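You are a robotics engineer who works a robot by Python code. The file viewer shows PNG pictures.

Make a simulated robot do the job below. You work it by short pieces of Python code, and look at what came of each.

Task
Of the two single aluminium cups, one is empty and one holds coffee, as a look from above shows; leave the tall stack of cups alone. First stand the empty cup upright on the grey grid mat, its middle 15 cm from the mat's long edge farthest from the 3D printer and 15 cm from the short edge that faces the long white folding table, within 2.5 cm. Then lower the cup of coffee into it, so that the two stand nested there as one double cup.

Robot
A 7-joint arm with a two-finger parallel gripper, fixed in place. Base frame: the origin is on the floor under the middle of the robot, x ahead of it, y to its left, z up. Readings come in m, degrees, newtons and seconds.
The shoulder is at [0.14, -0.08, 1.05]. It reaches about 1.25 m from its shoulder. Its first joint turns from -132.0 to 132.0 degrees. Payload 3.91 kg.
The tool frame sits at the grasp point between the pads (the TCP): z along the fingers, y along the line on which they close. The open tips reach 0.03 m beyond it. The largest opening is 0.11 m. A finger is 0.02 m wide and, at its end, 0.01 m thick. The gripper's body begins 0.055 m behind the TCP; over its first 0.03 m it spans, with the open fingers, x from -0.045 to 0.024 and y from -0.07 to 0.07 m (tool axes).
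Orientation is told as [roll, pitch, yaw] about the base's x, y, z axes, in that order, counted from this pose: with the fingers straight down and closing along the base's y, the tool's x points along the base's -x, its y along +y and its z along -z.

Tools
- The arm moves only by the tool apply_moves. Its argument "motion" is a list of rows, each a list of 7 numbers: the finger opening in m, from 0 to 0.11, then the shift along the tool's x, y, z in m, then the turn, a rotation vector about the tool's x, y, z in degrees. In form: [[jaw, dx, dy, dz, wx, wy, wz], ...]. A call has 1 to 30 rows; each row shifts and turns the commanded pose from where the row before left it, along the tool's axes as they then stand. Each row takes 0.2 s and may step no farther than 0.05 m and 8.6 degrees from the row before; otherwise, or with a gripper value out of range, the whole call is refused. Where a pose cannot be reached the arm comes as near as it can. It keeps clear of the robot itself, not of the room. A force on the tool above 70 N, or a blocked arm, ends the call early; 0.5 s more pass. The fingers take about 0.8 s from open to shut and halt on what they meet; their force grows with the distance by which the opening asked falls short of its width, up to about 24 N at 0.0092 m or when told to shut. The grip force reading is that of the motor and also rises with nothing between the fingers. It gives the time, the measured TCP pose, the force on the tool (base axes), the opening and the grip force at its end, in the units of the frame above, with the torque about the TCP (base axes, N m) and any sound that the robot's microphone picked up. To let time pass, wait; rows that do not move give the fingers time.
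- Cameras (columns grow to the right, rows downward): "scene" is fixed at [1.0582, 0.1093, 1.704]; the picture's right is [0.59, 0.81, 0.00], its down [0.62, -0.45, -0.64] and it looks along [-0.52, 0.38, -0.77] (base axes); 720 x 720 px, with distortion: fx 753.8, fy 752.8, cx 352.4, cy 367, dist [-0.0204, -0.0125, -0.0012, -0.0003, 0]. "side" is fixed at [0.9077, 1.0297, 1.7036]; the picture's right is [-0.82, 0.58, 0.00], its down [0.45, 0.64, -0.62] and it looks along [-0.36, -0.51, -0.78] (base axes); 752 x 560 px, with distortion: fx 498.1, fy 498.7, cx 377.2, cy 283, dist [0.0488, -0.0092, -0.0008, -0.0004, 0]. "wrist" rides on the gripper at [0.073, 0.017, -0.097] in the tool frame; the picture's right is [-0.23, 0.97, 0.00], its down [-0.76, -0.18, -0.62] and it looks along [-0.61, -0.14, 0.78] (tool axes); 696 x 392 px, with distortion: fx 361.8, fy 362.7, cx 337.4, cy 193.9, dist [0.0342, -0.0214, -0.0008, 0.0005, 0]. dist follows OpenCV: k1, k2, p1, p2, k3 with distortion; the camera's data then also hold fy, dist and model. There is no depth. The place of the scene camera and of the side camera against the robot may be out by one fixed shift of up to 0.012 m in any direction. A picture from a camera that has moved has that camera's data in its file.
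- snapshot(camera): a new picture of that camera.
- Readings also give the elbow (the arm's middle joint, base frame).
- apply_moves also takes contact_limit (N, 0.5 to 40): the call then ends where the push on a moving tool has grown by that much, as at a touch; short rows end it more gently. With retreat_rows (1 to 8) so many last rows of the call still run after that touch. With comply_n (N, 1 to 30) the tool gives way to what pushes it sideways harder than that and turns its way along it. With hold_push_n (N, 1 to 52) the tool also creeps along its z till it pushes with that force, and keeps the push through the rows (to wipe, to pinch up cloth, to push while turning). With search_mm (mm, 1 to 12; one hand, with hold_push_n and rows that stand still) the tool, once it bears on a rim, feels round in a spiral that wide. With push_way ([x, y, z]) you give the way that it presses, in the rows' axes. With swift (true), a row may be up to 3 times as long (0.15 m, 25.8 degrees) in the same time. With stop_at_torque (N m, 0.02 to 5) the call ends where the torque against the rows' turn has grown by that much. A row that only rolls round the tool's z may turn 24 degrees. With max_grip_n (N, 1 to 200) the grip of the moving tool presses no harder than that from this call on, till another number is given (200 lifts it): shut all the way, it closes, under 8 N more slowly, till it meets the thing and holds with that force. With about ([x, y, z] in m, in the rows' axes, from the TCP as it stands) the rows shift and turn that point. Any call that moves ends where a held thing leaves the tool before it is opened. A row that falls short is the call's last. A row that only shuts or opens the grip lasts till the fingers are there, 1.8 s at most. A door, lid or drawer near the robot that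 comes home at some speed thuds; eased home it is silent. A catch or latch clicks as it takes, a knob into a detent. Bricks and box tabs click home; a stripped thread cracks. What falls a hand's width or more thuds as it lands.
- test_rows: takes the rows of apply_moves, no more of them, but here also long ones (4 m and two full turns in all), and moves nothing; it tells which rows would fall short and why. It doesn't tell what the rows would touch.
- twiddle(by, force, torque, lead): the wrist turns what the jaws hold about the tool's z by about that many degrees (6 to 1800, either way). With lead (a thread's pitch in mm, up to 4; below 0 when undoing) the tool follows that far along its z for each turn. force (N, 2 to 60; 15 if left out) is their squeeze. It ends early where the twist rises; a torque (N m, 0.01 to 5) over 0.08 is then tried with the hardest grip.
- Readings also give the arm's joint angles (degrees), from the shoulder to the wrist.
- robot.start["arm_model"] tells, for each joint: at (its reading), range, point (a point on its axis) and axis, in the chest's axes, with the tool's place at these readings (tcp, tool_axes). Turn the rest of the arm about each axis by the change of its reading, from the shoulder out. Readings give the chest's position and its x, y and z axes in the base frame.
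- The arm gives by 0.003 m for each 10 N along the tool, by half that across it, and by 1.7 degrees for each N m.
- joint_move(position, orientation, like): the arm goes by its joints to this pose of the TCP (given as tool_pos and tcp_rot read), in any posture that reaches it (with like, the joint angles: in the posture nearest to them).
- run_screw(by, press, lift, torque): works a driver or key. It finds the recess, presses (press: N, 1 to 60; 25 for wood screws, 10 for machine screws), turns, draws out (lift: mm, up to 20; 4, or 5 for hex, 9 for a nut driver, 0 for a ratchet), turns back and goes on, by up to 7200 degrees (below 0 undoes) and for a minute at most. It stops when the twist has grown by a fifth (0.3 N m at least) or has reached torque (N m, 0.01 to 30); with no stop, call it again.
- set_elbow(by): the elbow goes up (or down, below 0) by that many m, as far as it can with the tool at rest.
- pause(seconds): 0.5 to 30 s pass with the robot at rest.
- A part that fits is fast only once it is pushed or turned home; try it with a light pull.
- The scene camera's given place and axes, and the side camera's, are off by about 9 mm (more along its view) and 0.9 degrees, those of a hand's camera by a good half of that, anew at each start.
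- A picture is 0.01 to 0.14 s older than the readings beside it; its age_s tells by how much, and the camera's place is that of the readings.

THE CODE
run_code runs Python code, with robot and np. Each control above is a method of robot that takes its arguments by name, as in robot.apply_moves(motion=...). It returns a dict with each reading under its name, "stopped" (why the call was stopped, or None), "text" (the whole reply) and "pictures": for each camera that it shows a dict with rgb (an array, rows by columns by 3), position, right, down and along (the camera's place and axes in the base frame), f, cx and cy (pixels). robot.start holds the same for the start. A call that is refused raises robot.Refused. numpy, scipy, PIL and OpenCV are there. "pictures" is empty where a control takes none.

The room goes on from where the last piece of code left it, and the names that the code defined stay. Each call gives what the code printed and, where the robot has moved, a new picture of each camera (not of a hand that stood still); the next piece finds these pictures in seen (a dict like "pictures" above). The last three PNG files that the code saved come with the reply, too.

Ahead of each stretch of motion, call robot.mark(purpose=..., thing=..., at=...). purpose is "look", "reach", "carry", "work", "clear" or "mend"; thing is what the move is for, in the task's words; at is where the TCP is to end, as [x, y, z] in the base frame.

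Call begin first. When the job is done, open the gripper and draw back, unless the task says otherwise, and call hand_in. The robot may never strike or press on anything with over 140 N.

Request:
begin()

```text
The code runs in /workdir/runs/start0.
time: 0.0
tool_pos: [0.7224, -0.0026, 1.1078]
tcp_rot: [0.1, 0.0, 0.0]
force: [0.0, -0.5, -0.4]
torque: [0.02, -0.01, 0.01]
width: 0.1099
gripper_force: 0.2
joint angles: [-7.6, 12.1, 0.0, 113.9, 0.0, 54.0, 7.7]
elbow: [0.2961, -0.0565, 1.5676]
chest position: [0.1398, 0.0, 1.0503]
chest axes: [[1.0, -0.0002, -0.0001], [0.0002, 1.0, 0.0], [0.0001, 0.0, 1.0]]
at 0 s; pictures: scene, wrist, side
```

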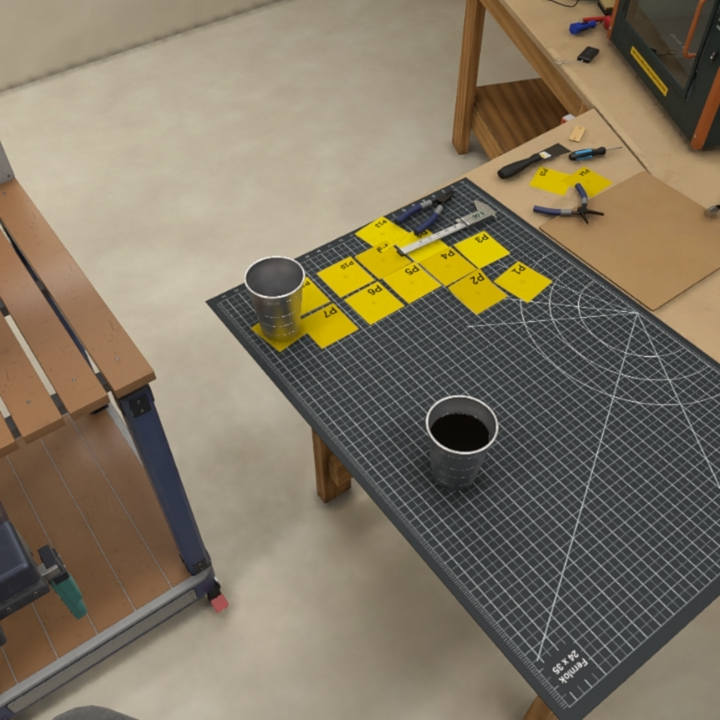

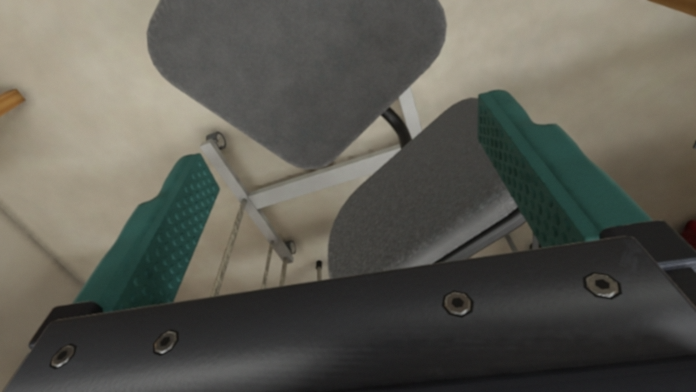

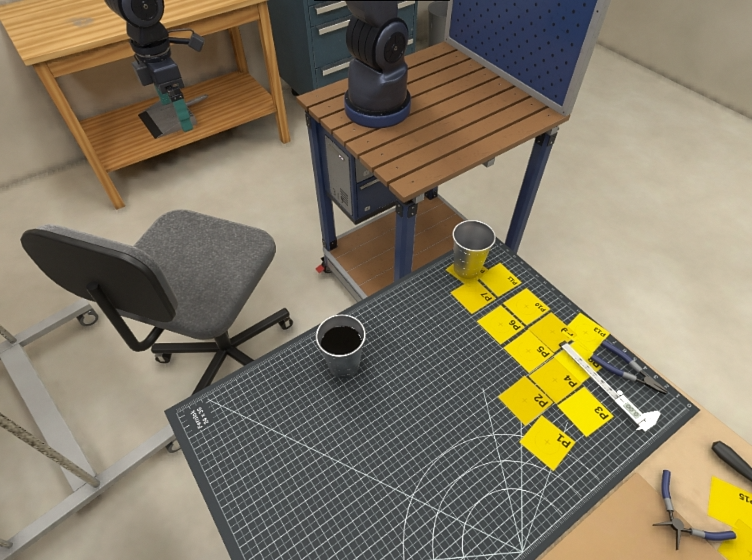

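```python
import numpy as np, cv2
from PIL import Image
s=robot.start
for k,v in s.items():
    if k!='pictures': print(k,v)
for n,p in s['pictures'].items():
    print(n,{k:v for k,v in p.items() if k!='rgb'})
    im=Image.fromarray(p['rgb']); im.resize((im.width*2,im.height*2),Image.LANCZOS).save(f'{n}0.png')
```

```text
stopped None
text time: 0.0
tool_pos: [0.7224, -0.0026, 1.1078]
tcp_rot: [0.1, 0.0, 0.0]
force: [0.0, -0.5, -0.4]
torque: [0.02, -0.01, 0.01]
width: 0.1099
gripper_force: 0.2
joint angles: [-7.6, 12.1, 0.0, 113.9, 0.0, 54.0, 7.7]
elbow: [0.2961, -0.0565, 1.5676]
chest position: [0.1398, 0.0, 1.0503]
chest axes: [[1.0, -0.0002, -0.0001], [0.0002, 1.0, 0.0], [0.0001, 0.0, 1.0]]
time 0.0
tool_pos [0.7224, -0.0026, 1.1078]
tcp_rot [0.1, 0.0, 0.0]
force [0.0, -0.5, -0.4]
torque [0.02, -0.01, 0.01]
width 0.1099
gripper_force 0.2
joint angles [-7.6, 12.1, 0.0, 113.9, 0.0, 54.0, 7.7]
elbow [0.2961, -0.0565, 1.5676]
chest position [0.1398, 0.0, 1.0503]
chest axes [[1.0, -0.0002, -0.0001], [0.0002, 1.0, 0.0], [0.0001, 0.0, 1.0]]
arm_model {'at': [-7.62, 12.1, 0.03, 113.89, -0.01, 54.01, 7.66], 'range': [[-129.0, 129.0], [-84.0, 118.0], [-147.0, 147.0], [2.0, 147.0], [-164.0, 164.0], [-115.0, 115.0], [-172.0, 172.0]], 'point': [[-0.0001, -0.08, -0.1698], [-0.0001, -0.08, 0.0002], [0.0336, -0.0755, 0.1588], [0.1555, -0.0591, 0.5196], [0.3095, -0.0385, 0.4618], [0.5817, -0.0019, 0.2623], [0.5817, -0.0019, 0.1923]], 'axis': [[0.0001, 0.0, -1.0], [-0.1326, 0.9912, 0.0], [0.2078, 0.0278, 0.9778], [-0.133, 0.9911, 0.0001], [0.8019, 0.1076, -0.5876], [-0.1331, 0.9911, -0.0001], [0.0001, -0.0001, -1.0]], 'slides': [False, False, False, False, False, False, False], 'tcp': [0.5818, -0.0019, 0.0573], 'tool_axes': [[-1.0, 0.0002, -0.0001], [0.0002, 1.0, -0.0001], [0.0001, -0.0001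, -1.0]]}
scene {'position': array([1.0582, 0.1093, 1.704 ]), 'right': array([0.5885, 0.8085, 0.    ]), 'down': array([ 0.6186, -0.4503, -0.6438]), 'along': array([-0.5205,  0.3789, -0.7652]), 'f': 753.8, 'cx': 352.4, 'cy': 367.0, 'fy': 752.8, 'dist': array([-0.0204, -0.0125, -0.0012, -0.0003,  0.    ]), 'model': 'radial', 'age_s': 0.076}
wrist {'position': array([0.6486, 0.0151, 1.2037]), 'right': array([2.267e-01, 9.740e-01, 1.000e-04]), 'down': array([ 0.762 , -0.1774,  0.6228]), 'along': array([ 0.6065, -0.1411, -0.7824]), 'f': 361.8, 'cx': 337.4, 'cy': 193.9, 'fy': 362.7, 'dist': array([ 0.0342, -0.0214, -0.0008,  0.0005,  0.    ]), 'model': 'radial', 'age_s': 0.086}
side {'position': array([0.9077, 1.0297, 1.7036]), 'right': array([-0.8178,  0.5755,  0.    ]), 'down': array([ 0.4496,  0.6388, -0.6243]), 'along': array([-0.3593, -0.5105, -0.7812]), 'f': 498.1, 'cx': 377.2, 'cy': 283.0, 'fy': 498.7, 'dist': array([ 0.0488, -0.0092, -0.0008, -0.0004,  0.    ]), 'model': 'radial', 'age_s': 0.094}
at 0 s; pictures: scene0.png, wrist0.png, side0.png
```

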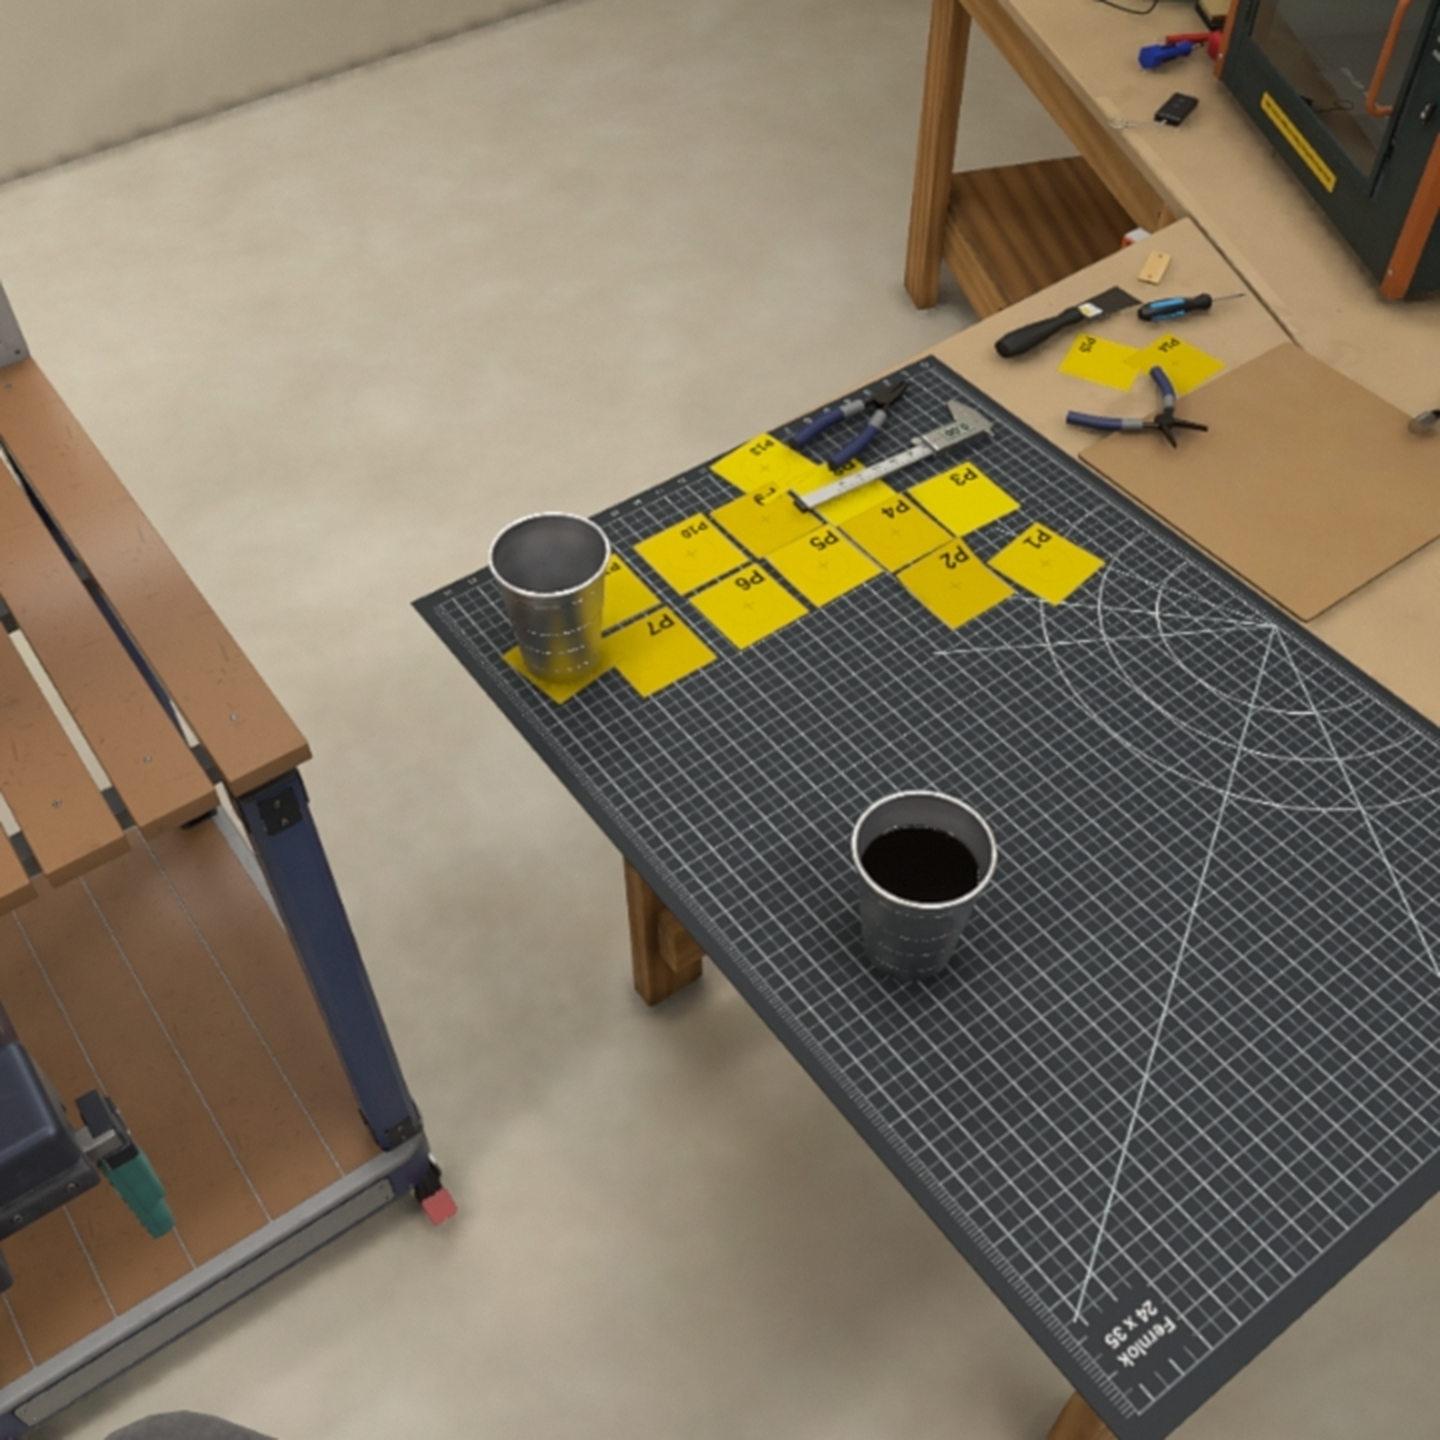

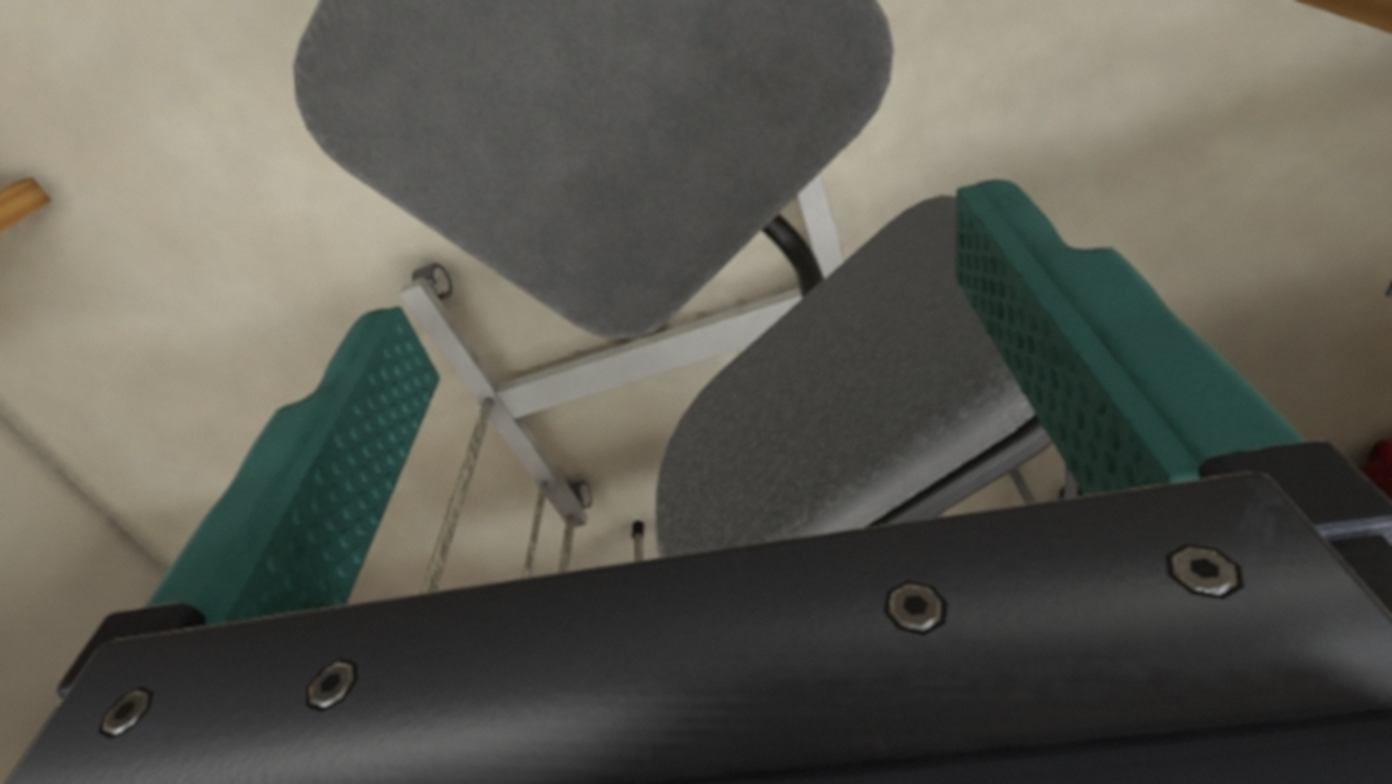

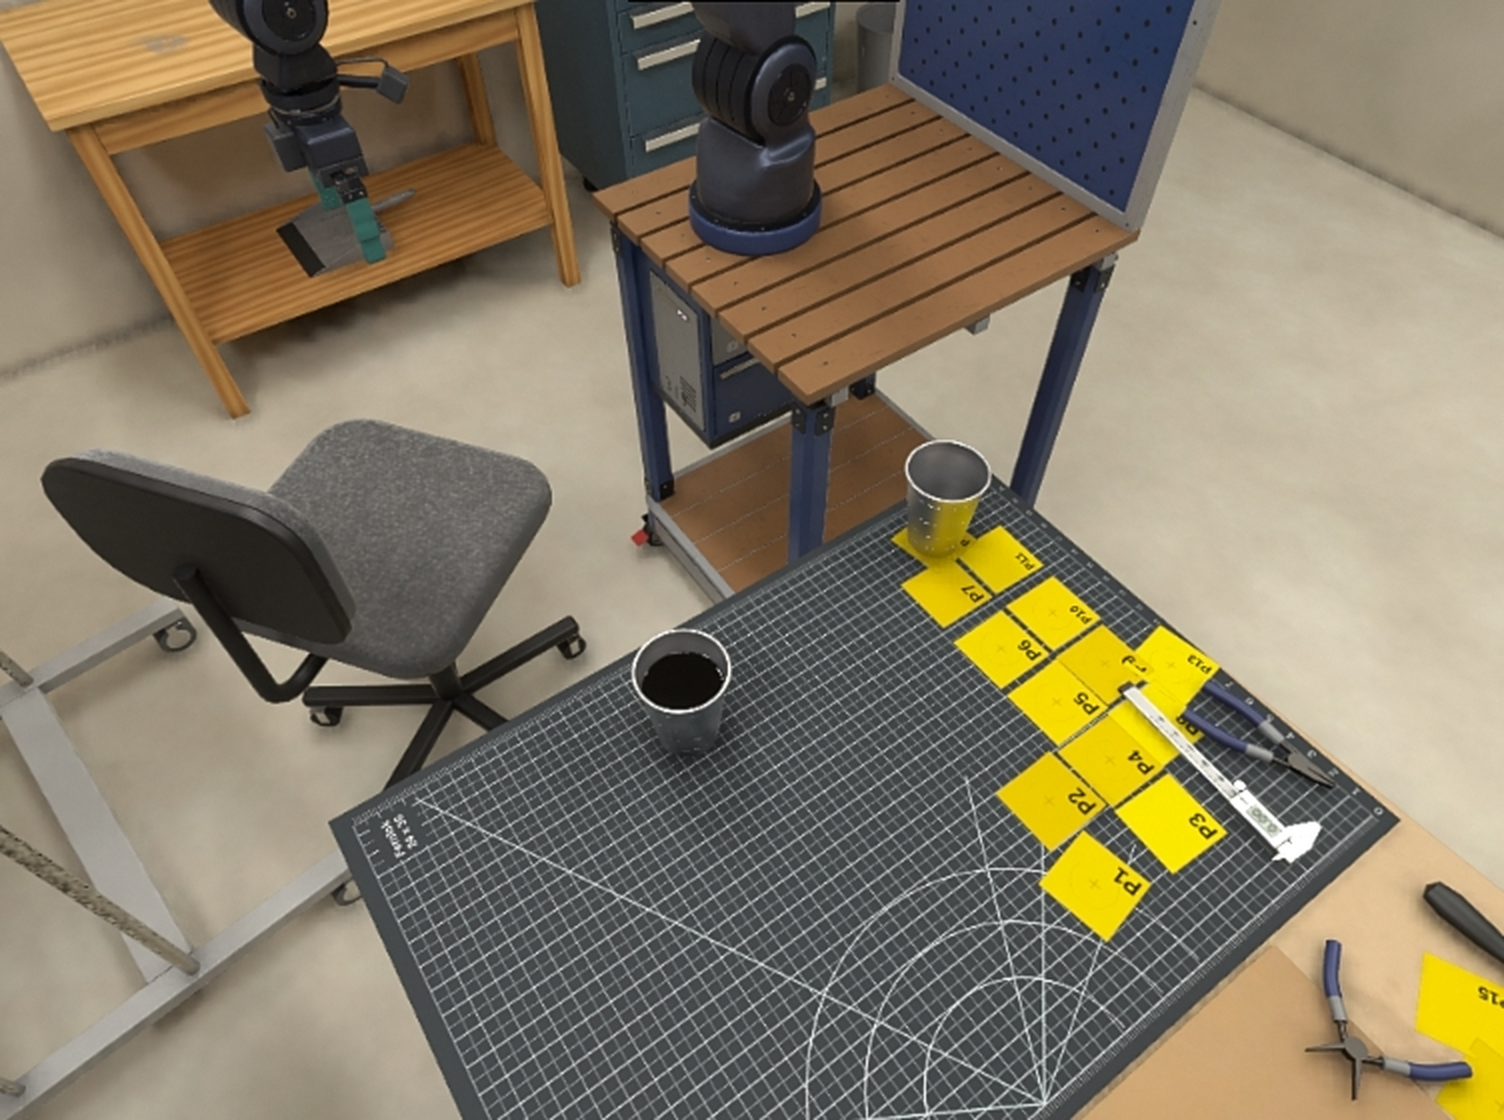

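```python
P0=s['pictures']
def K(c): return np.array([[c['f'],0,c['cx']],[0,c.get('fy',c['f']),c['cy']],[0,0,1.]])
def Rc(c): return np.array([c['right'],c['down'],c['along']])
def ray(c,uv):
    n=cv2.undistortPoints(np.array(uv,float).reshape(-1,1,2),K(c),np.array(c['dist'])).reshape(-1,2)
    d=np.c_[n,np.ones(len(n))]@Rc(c)
    return d/np.linalg.norm(d,axis=1,keepdims=True)
def proj(c,X):
    X=np.array(X,float).reshape(-1,3)
    Y=(X-np.array(c['position']))@Rc(c).T
    return cv2.projectPoints(Y,np.zeros(3),np.zeros(3),K(c),np.array(c['dist']))[0].reshape(-1,2)
def onz(c,uv,z):
    d=ray(c,uv);o=np.array(c['position']);return o+d*((z-o[2])/d[:,2:3])
def tri(obs):
    A=np.zeros((3,3));b=np.zeros(3);L=[]
    for c,uv in obs:
        d=ray(c,uv)[0];M=np.eye(3)-np.outer(d,d);A+=M;b+=M@np.array(c['position']);L.append((M,np.array(c['position'])))
    X=np.linalg.solve(A,b);return X,[np.linalg.norm(M@(X-o)) for M,o in L]
np.set_printoptions(precision=4,suppress=True)
h=lambda u,v:((u+.5)/2-.5,(v+.5)/2-.5)
pairs={'cornerFar':((931,355),(1399,820)),'cornerL':((411,603),(994,477)),'P1':((1046,563),(1095,884)),'P2':((955,586),(1049,801)),'P4':((895,532),(1110,760)),'P5':((823,565),(1057,702)),'P6':((749,605),(1001,648)),'P10':((691,553),(1053,612)),'P13':((765,467),(1170,665)),'fan':((1275,626),(1045,1104)),'l45':((1076,1322),(416,799)),'l60':((935,654),(966,777)),'rimE':((550,553),(948,470)),'rimC':((924,849),(681,670))}
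for k,(a,b) in pairs.items():
    print(k,*tri([(P0['scene'],h(*a)),(P0['side'],h(*b))]))
def crop(p,box,sc,name):
    im=Image.fromarray(p['rgb']).crop(box);im.resize((im.width*sc,im.height*sc),Image.BICUBIC).save(name)
ims=[]
for n,(u,v) in [('scene',(277,298)),('scene',(460,442)),('side',(473,250)),('side',(341,346))]:
    im=Image.fromarray(P0[n]['rgb']).crop((u-55,v-55,u+55,v+55)).resize((770,770),Image.BICUBIC);ims.append(np.array(im))
Image.fromarray(np.vstack([np.hstack(ims[:2]),np.hstack(ims[2:])])).save('cups.png')
```

```text
cornerFar [0.1611 1.0435 0.7873] [np.float64(0.0017143785210921667), np.float64(0.0017143785210921407)]
cornerL [0.1225 0.4619 0.7442] [np.float64(0.0016100390099610831), np.float64(0.001610039009961124)]
P1 [0.4477 0.9232 0.7866] [np.float64(0.002871922102642942), np.float64(0.002871922102643262)]
P2 [0.4211 0.8399 0.785 ] [np.float64(0.002701277933523431), np.float64(0.002701277933523495)]
P4 [0.3377 0.8432 0.7849] [np.float64(0.0024794121268635976), np.float64(0.002479412126863443)]
P5 [0.3317 0.7645 0.7839] [np.float64(0.0029065984298959893), np.float64(0.00290659842989599)]
P6 [0.333  0.6812 0.7848] [np.float64(0.003454659982830195), np.float64(0.003454659982830137)]
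P10 [0.2506 0.6791 0.7846] [np.float64(0.0034233118201950226), np.float64(0.003423311820194948)]
P13 [0.1996 0.8019 0.7869] [np.float64(0.002248426868662942), np.float64(0.002248426868663019)]
fan [0.6187 1.0251 0.7877] [np.float64(0.0032752272682226758), np.float64(0.003275227268222751)]
l45 [0.9334 0.4742 0.7785] [np.float64(0.005005944414372325), np.float64(0.005005944414372557)]
l60 [0.4696 0.7735 0.7825] [np.float64(0.0031359596922441403), np.float64(0.0031359596922439755)]
rimE [0.2878 0.5186 0.9011] [np.float64(0.003482275562063905), np.float64(0.0034822755620637293)]
rimC [0.6707 0.5669 0.8978] [np.float64(0.0030418232600933743), np.float64(0.0030418232600934792)]
at 0 s; pictures: cups.png
```

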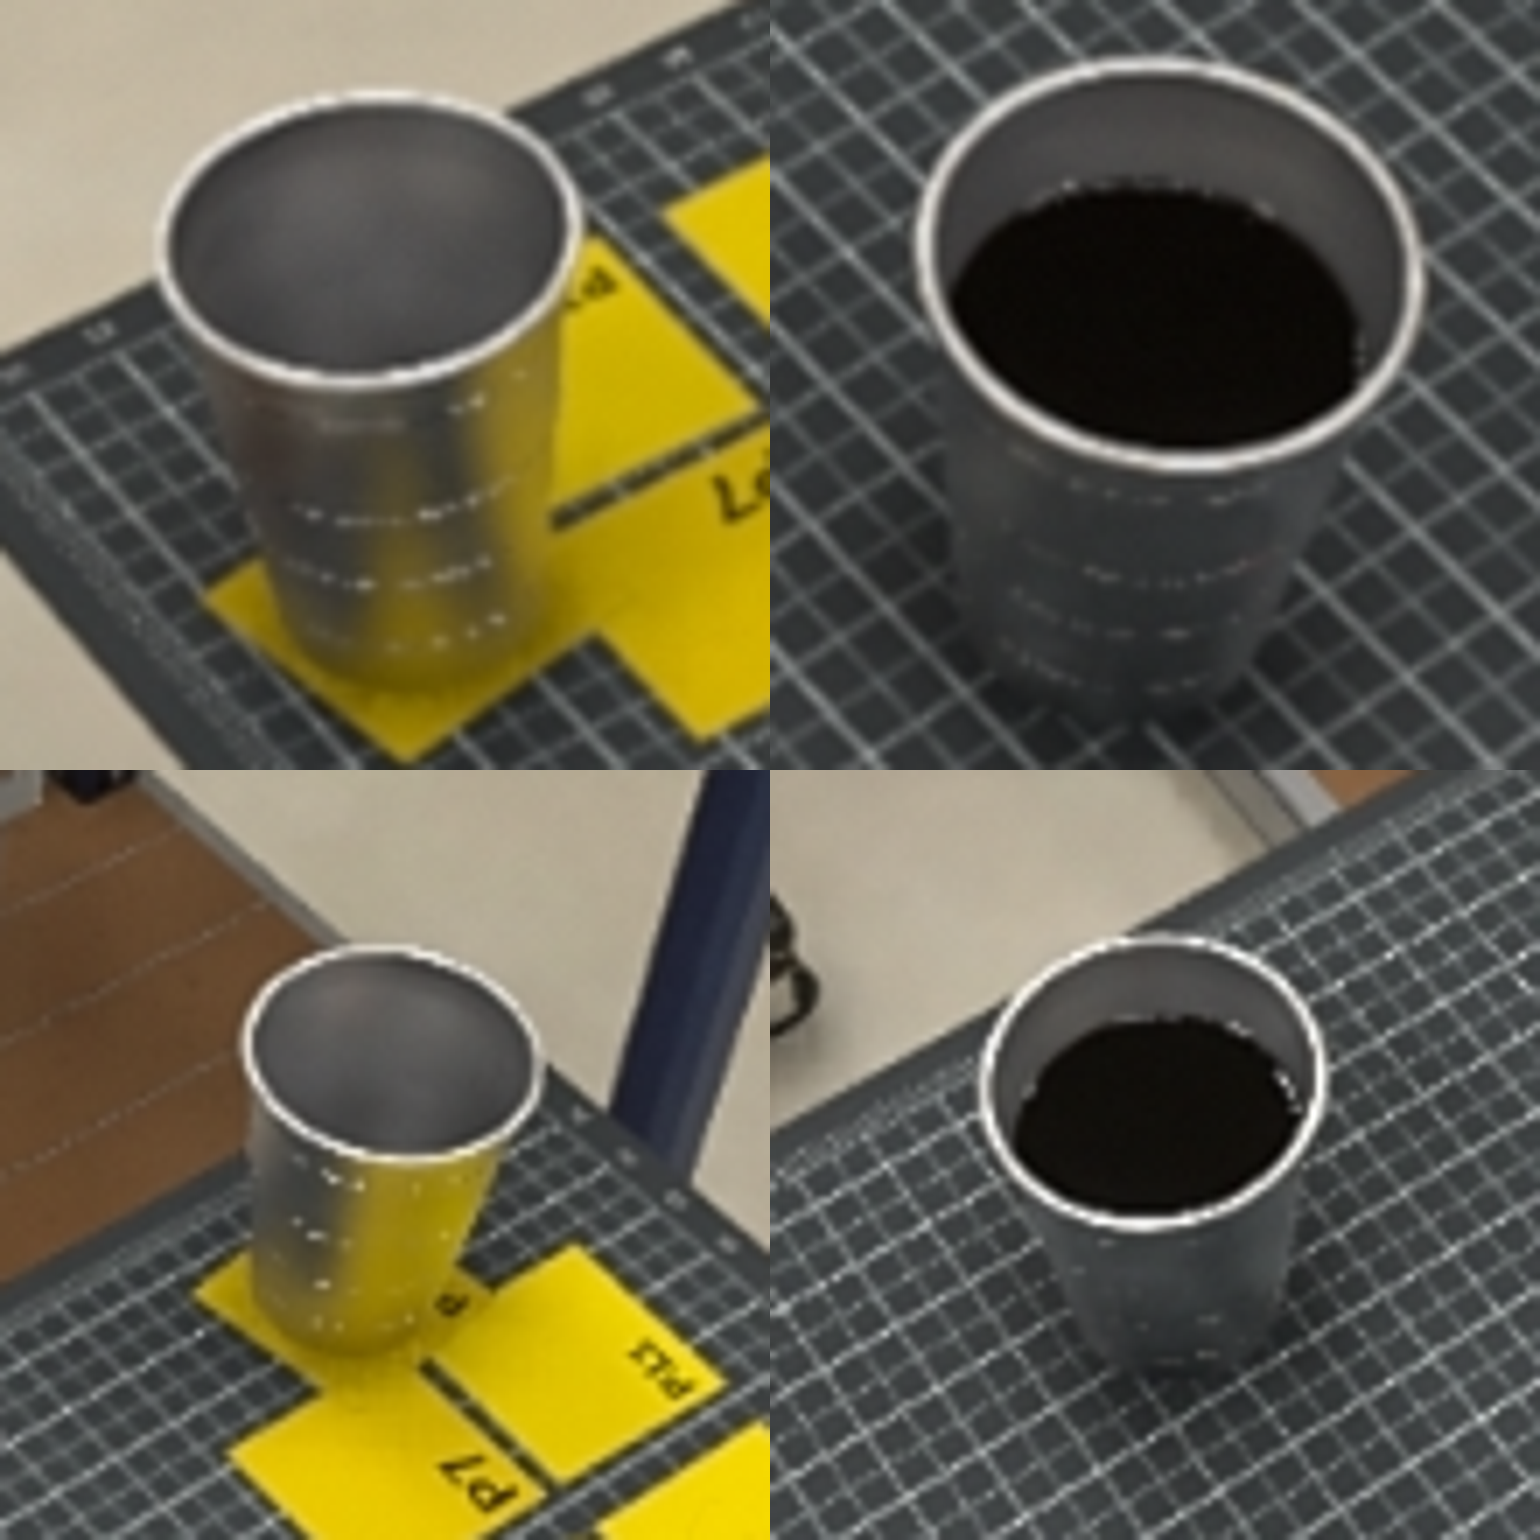

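```python
def topview(c,z,x0,x1,y0,y1,res):
    xs=np.arange(x0,x1,res);ys=np.arange(y1,y0,-res)
    X,Y=np.meshgrid(xs,ys);Pn=np.c_[X.ravel(),Y.ravel(),np.full(X.size,z)]
    Yc=(Pn-np.array(c['position']))@Rc(c).T
    ok=(Yc[:,2]>0.05)&(np.hypot(Yc[:,0],Yc[:,1])<1.3*Yc[:,2])
    x=Yc[:,0]/Yc[:,2];y=Yc[:,1]/Yc[:,2];r2=x*x+y*y;k1,k2,p1,p2,k3=c['dist']
    f=1+k1*r2+k2*r2*r2
    u=(x*f+2*p1*x*y+p2*(r2+2*x*x))*c['f']+c['cx'];v=(y*f+p1*(r2+2*y*y)+2*p2*x*y)*c['fy']+c['cy']
    u[~ok]=-10;v[~ok]=-10
    return cv2.remap(c['rgb'],u.reshape(X.shape).astype('f4'),v.reshape(X.shape).astype('f4'),cv2.INTER_CUBIC)
a=[topview(P0[n],0,-3,3,-3,3.5,0.005) for n in ('scene','side','wrist')]
m=a[0].copy()
for b in a[1:]:
    e=m.sum(2)==0;m[e]=b[e]
pp=lambda x,y:(int((x+3)/.005),int((3.5-y)/.005))
cv2.rectangle(m,pp(.16,.44),pp(1.04,1.04),(255,0,0),2)
for x in range(-3,4): cv2.line(m,pp(x,-3),pp(x,3.5),(0,255,0),1)
for y in range(-3,4): cv2.line(m,pp(-3,y),pp(3,y),(0,255,0),1)
Image.fromarray(m).save('floor.png')
for n in ('scene','side'):
    Image.fromarray(topview(P0[n],0.784,0.1,1.15,0.35,1.15,0.00075)).save(f'top_{n}.png')
```

```text
at 0 s; pictures: floor.png, top_scene.png, top_side.png
```

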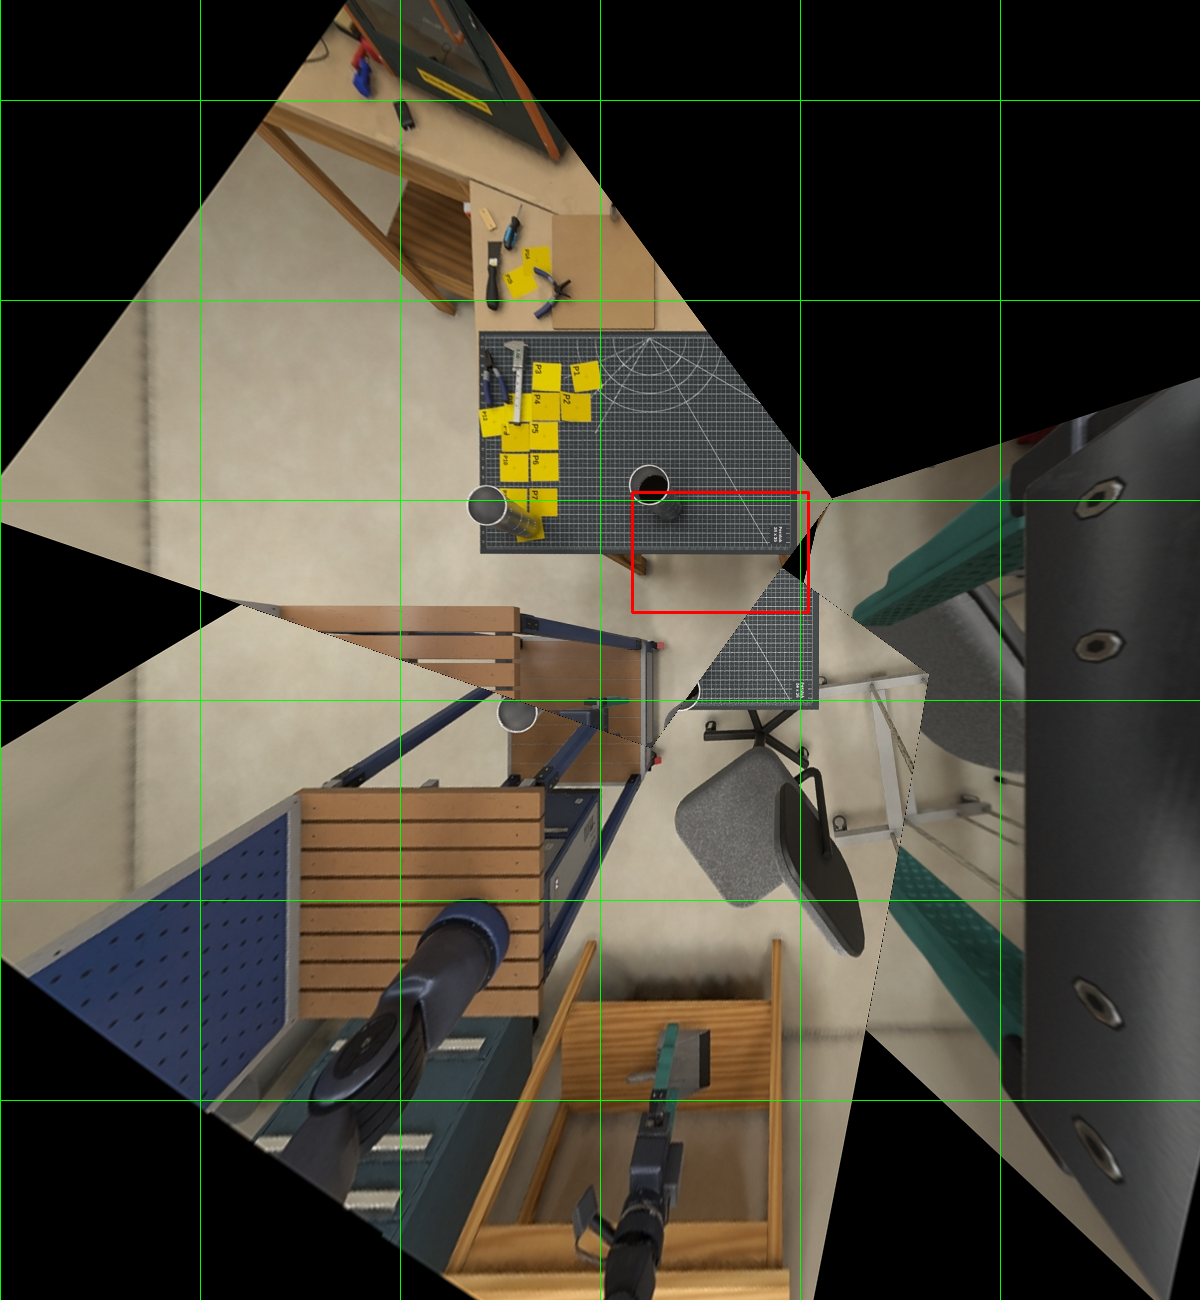

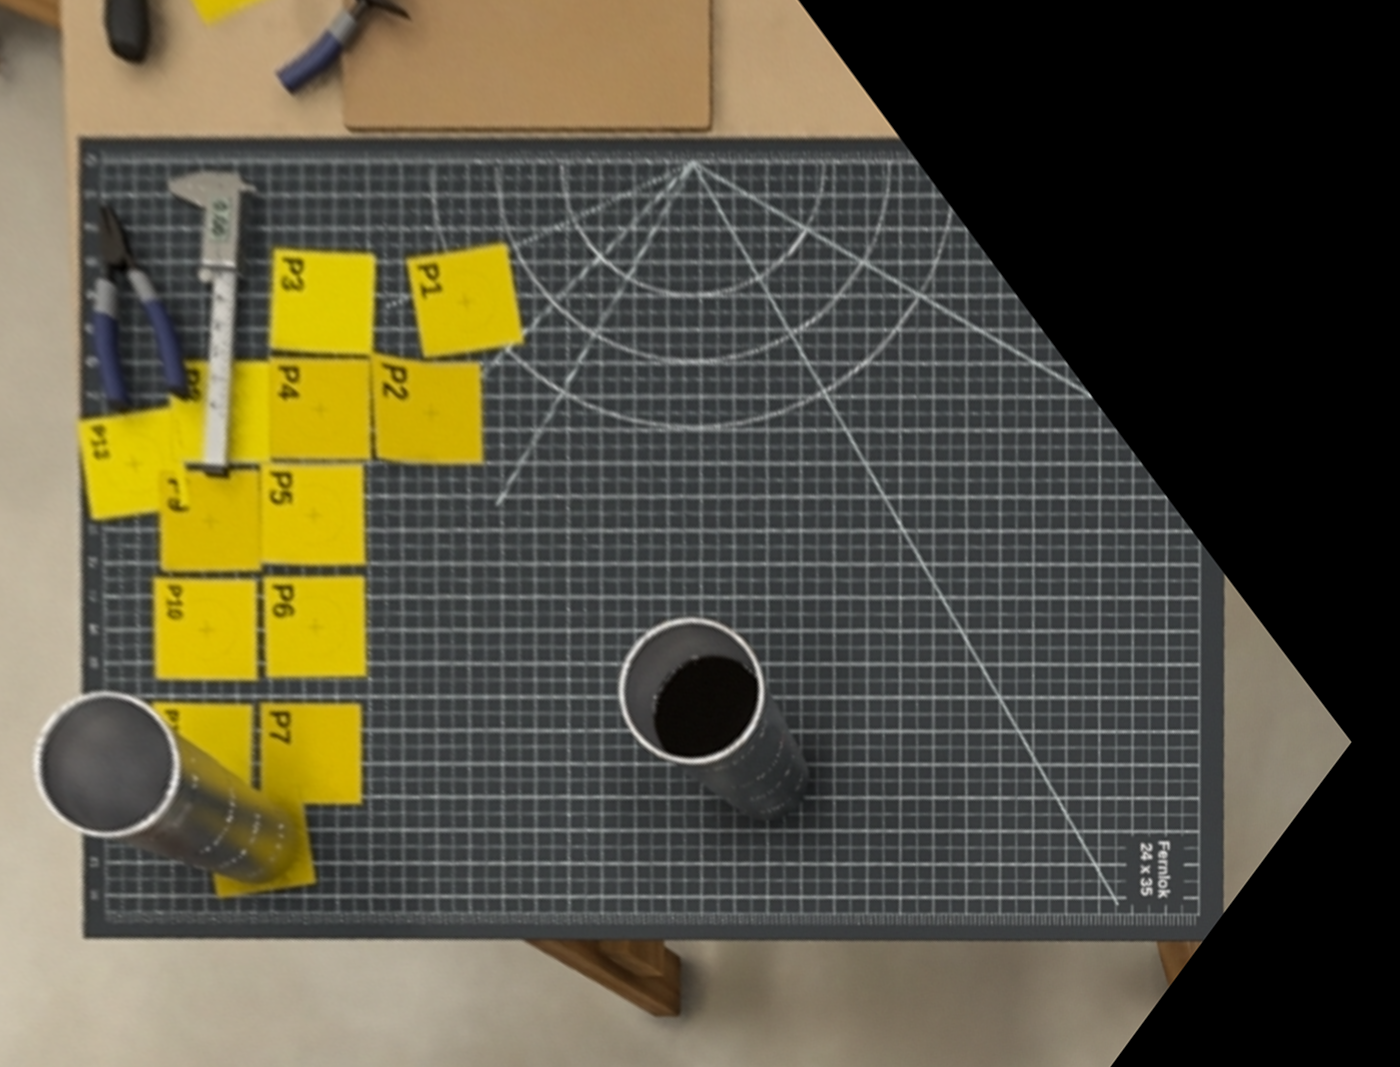

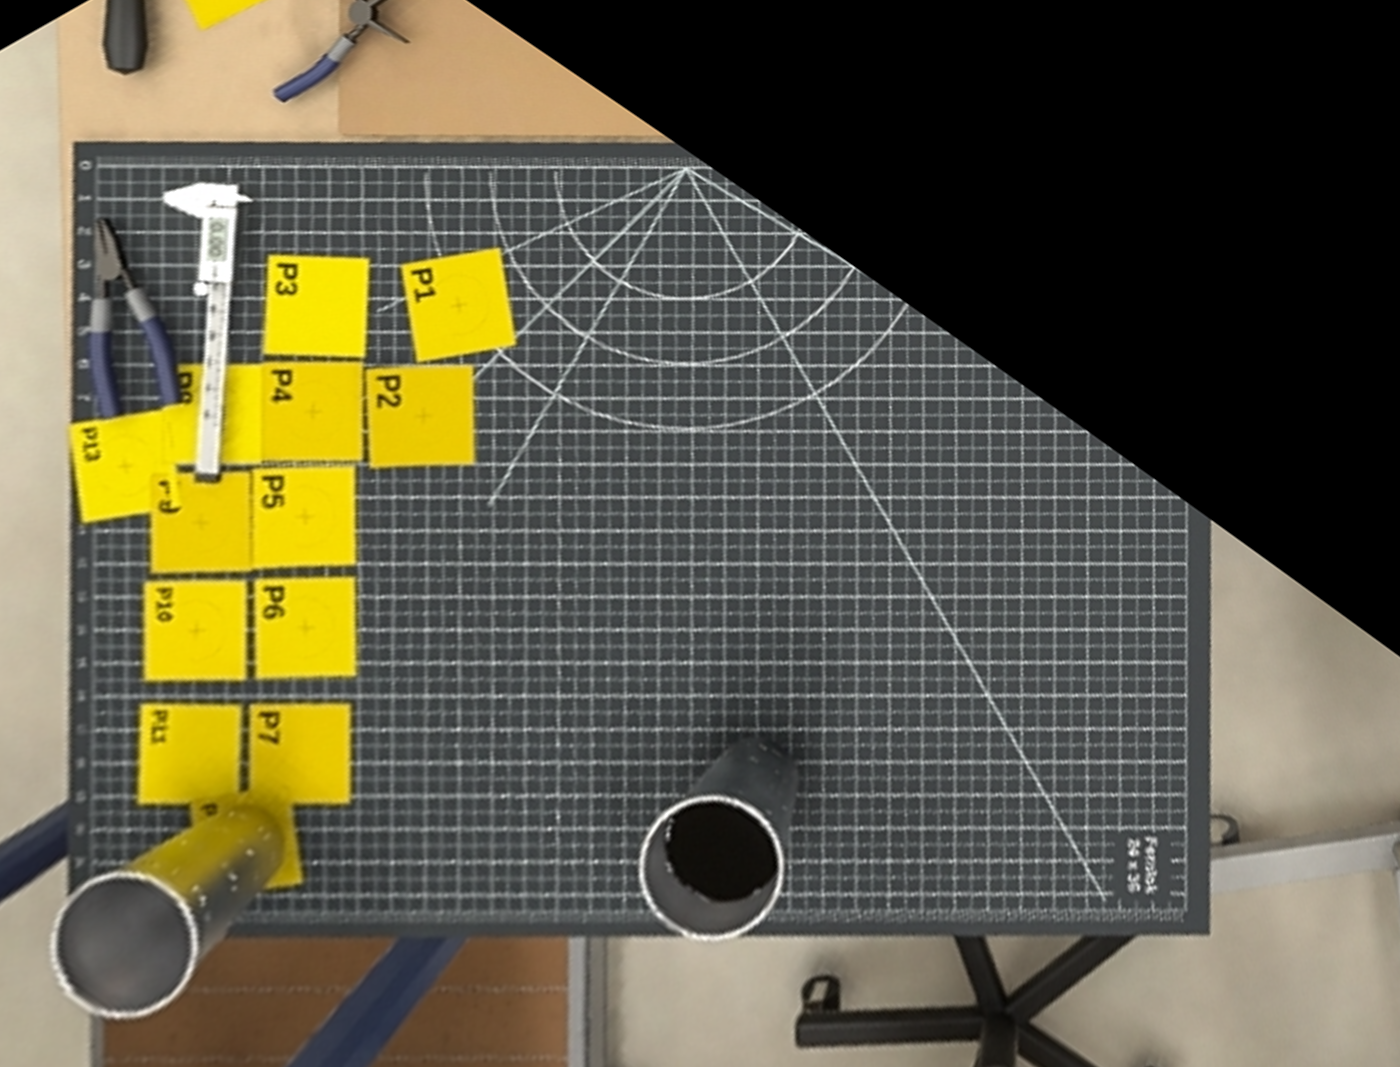

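```python
from scipy.optimize import least_squares
from scipy.ndimage import map_coordinates, gaussian_filter
from scipy.spatial.transform import Rotation as Rot, Slerp
R0=np.diag([-1.,1,-1])
def Rt(rpy): return Rot.from_euler('xyz',rpy,degrees=True).as_matrix()@R0
def circ(C,r,th): return np.c_[C[0]+r*np.cos(th),C[1]+r*np.sin(th),np.full(len(th),C[2])]
def rimpts(c,C,r,w=0.006,n=90,th=None):
    g=c['rgb'].min(2).astype(float)
    if th is None: th=np.linspace(0,2*np.pi,n,endpoint=False)
    rs=np.linspace(r-w,r+w,61);U=np.array([proj(c,circ(C,q,th)) for q in rs])
    V=map_coordinates(g,[U[...,1],U[...,0]],order=3,mode='constant');V=gaussian_filter(V,(2,0))
    i=V.argmax(0);return U[i,np.arange(len(th))],V.max(0)
def fitc(Pn):
    f=lambda p:np.hypot(Pn[:,0]-p[0],Pn[:,1]-p[1])-p[2]
    r=least_squares(f,[*Pn[:,:2].mean(0),0.045],loss='soft_l1',f_scale=0.0004);return r.x,np.median(abs(r.fun))
rim0={}
for nm,C in (('E',[0.2878,0.5186,0.9011]),('C',[0.6707,0.5669,0.8978])):
    for n in ('scene','side'):
        c=P0[n];Cc=onz(c,h(*pairs['rim'+nm][n=='side']),C[2])[0];r=0.045
        for it in range(3):
            u,v=rimpts(c,Cc,r,0.004);p,e=fitc(onz(c,u,C[2]));Cc=[p[0],p[1],C[2]];r=p[2]
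        rim0[nm,n]=u;print(nm,n,p,e)
T=np.array(s['tool_pos']);R=Rt(s['tcp_rot'])
tips=np.array([[x,y,z] for y in(-.055,.055) for x in(-.01,.01) for z in (0.03,0,-0.03)])
outs=[]
for n,sc,box in (('wrist',2,(0,0,696,392)),('scene',7,(0,520,110,630)),('side',7,(120,45,230,155))):
    im=np.array(Image.fromarray(P0[n]['rgb']).crop(box).resize(((box[2]-box[0])*sc,(box[3]-box[1])*sc),Image.BICUBIC))
    for u in proj(P0[n],T+tips@R.T): cv2.circle(im,tuple(int(q) for q in ((u-box[:2]+.5)*sc)),3,(255,0,0),-1)
    outs.append(im)
Image.fromarray(outs[0]).save('a.png');Image.fromarray(np.hstack(outs[1:])).save('b.png')
print(R.T@(P0['wrist']['position']-T), Rc(P0['wrist'])@R)
```

```text
E scene [0.2912 0.5174 0.046 ] 0.00020814413747848384
E side [0.2836 0.5167 0.0462] 0.00022374573914663715
C scene [0.6727 0.5676 0.0461] 0.00012366855009806124
C side [0.6672 0.5651 0.046 ] 0.00014355347578307726
[ 0.0738  0.0179 -0.0959] [[-0.2267  0.974   0.0016]
 [-0.762  -0.1763 -0.6231]
 [-0.6065 -0.1425  0.7822]]
at 0 s; pictures: a.png, b.png
```

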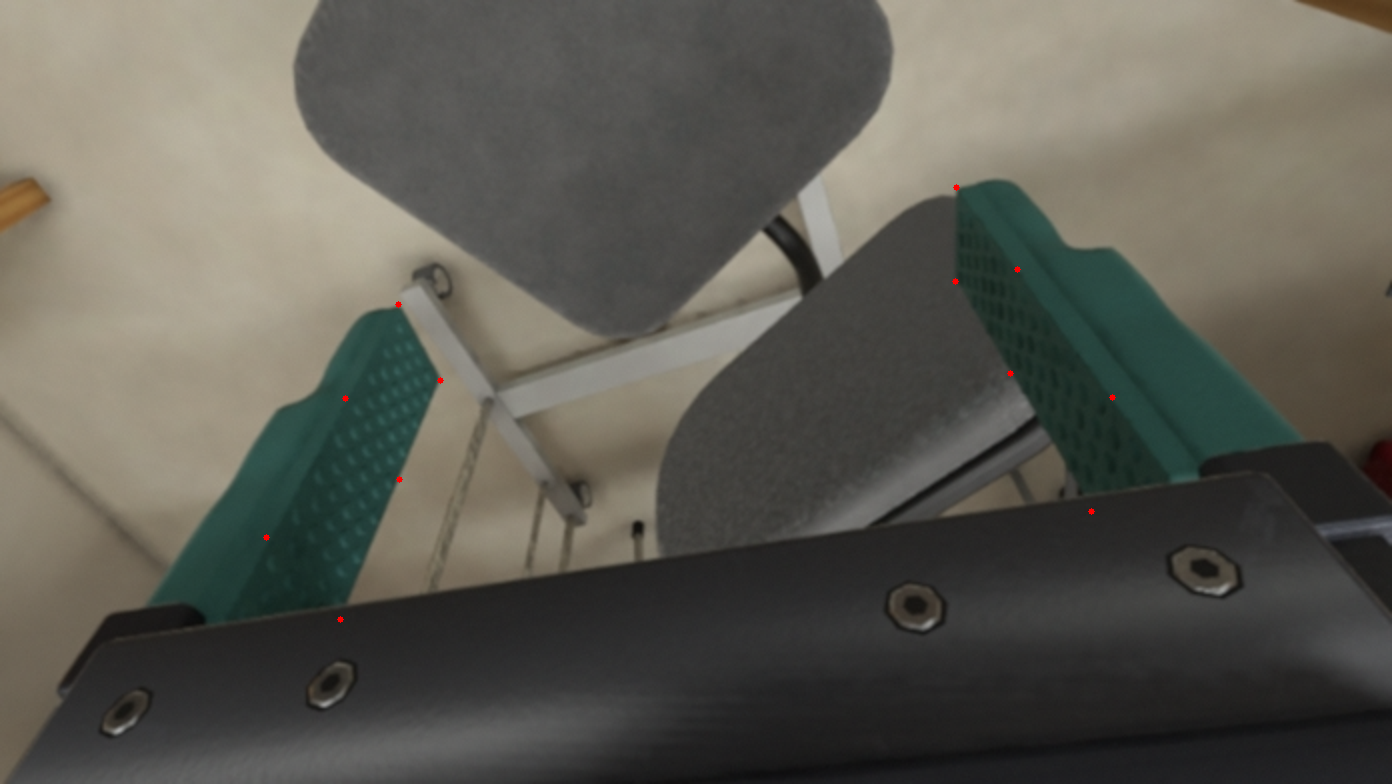

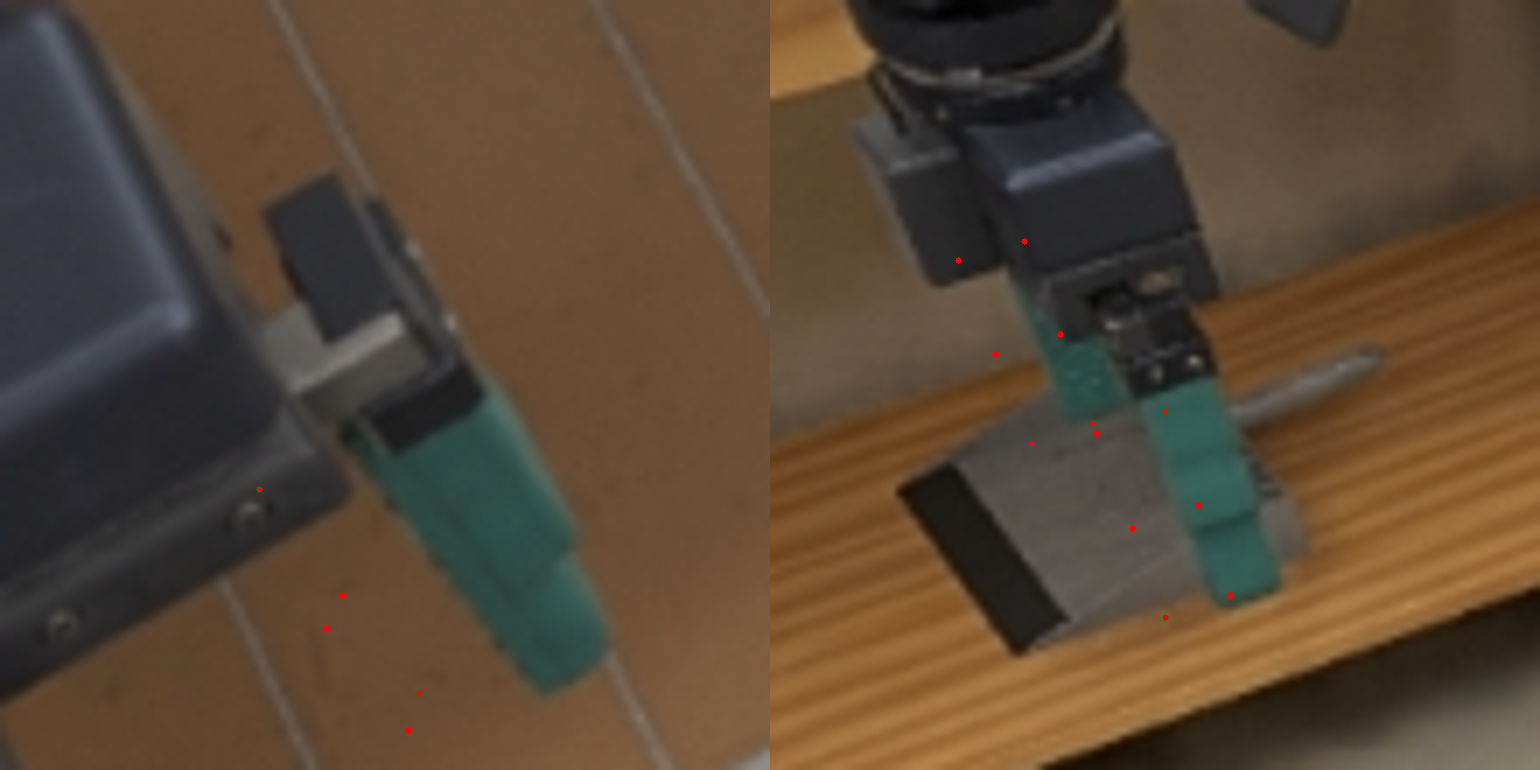

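```python
Tn=np.array([0.7217,-0.0019,1.1072])
camp=R0.T@(P0['wrist']['position']-Tn);camR=Rc(P0['wrist'])@R0
def pose_from(c):
    M=Rc(c).T@camR;U,_,Vt=np.linalg.svd(M);M=U@Vt
    return np.array(c['position'])-M@camp,M
from math import comb
def bez(ctrl,n,ease=True):
    ctrl=np.array(ctrl,float);m=len(ctrl)-1;t=np.linspace(0,1,1001)
    B=sum(comb(m,i)*(t**i*(1-t)**(m-i))[:,None]*ctrl[i] for i in range(m+1))
    L=np.r_[0,np.cumsum(np.linalg.norm(np.diff(B,axis=0),axis=1))]
    q=np.arange(1,n+1)/n
    if ease:q=(1-np.cos(np.pi*q))/2
    return np.c_[[np.interp(q*L[-1],L,B[:,k]) for k in range(3)]].T,q
def mkrows(T,R,pts,q,Rend,jaw):
    sl=Slerp([0,1],Rot.from_matrix([R,Rend]));rows=[]
    jaw=np.broadcast_to(jaw,len(pts))
    for p,qq,j in zip(pts,q,jaw):
        Rn=sl(min(1,qq)).as_matrix()
        rows.append([float(j),*map(float,R.T@(p-T)),*map(float,Rot.from_matrix(R.T@Rn).as_rotvec(degrees=True))]);T,R=p,Rn
    return rows
log=[]
def do(rows,**k):
    r=robot.apply_moves(motion=rows,**k);log.append(r);print(r['text'],'\nstopped:',r['stopped'])
    if 'wrist' in r['pictures']:
        T,R=pose_from(r['pictures']['wrist']);print('cam pose',T,Rot.from_matrix(R@R0).as_euler('xyz',degrees=True))
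    return r
goal=np.array([0.282,0.505,0.985])
pts,q=bez([Tn,[0.33,0.45,1.09],goal],23)
rows=mkrows(Tn,R0,pts,q,R0,0.11)
print(max(np.linalg.norm(np.array(rows)[:,1:4],axis=1)))
t=robot.test_rows(motion=rows);print(t['text'])
```

```text
0.04732958619110716
every row is in reach
at 0 s; pictures: scene, wrist, side
```

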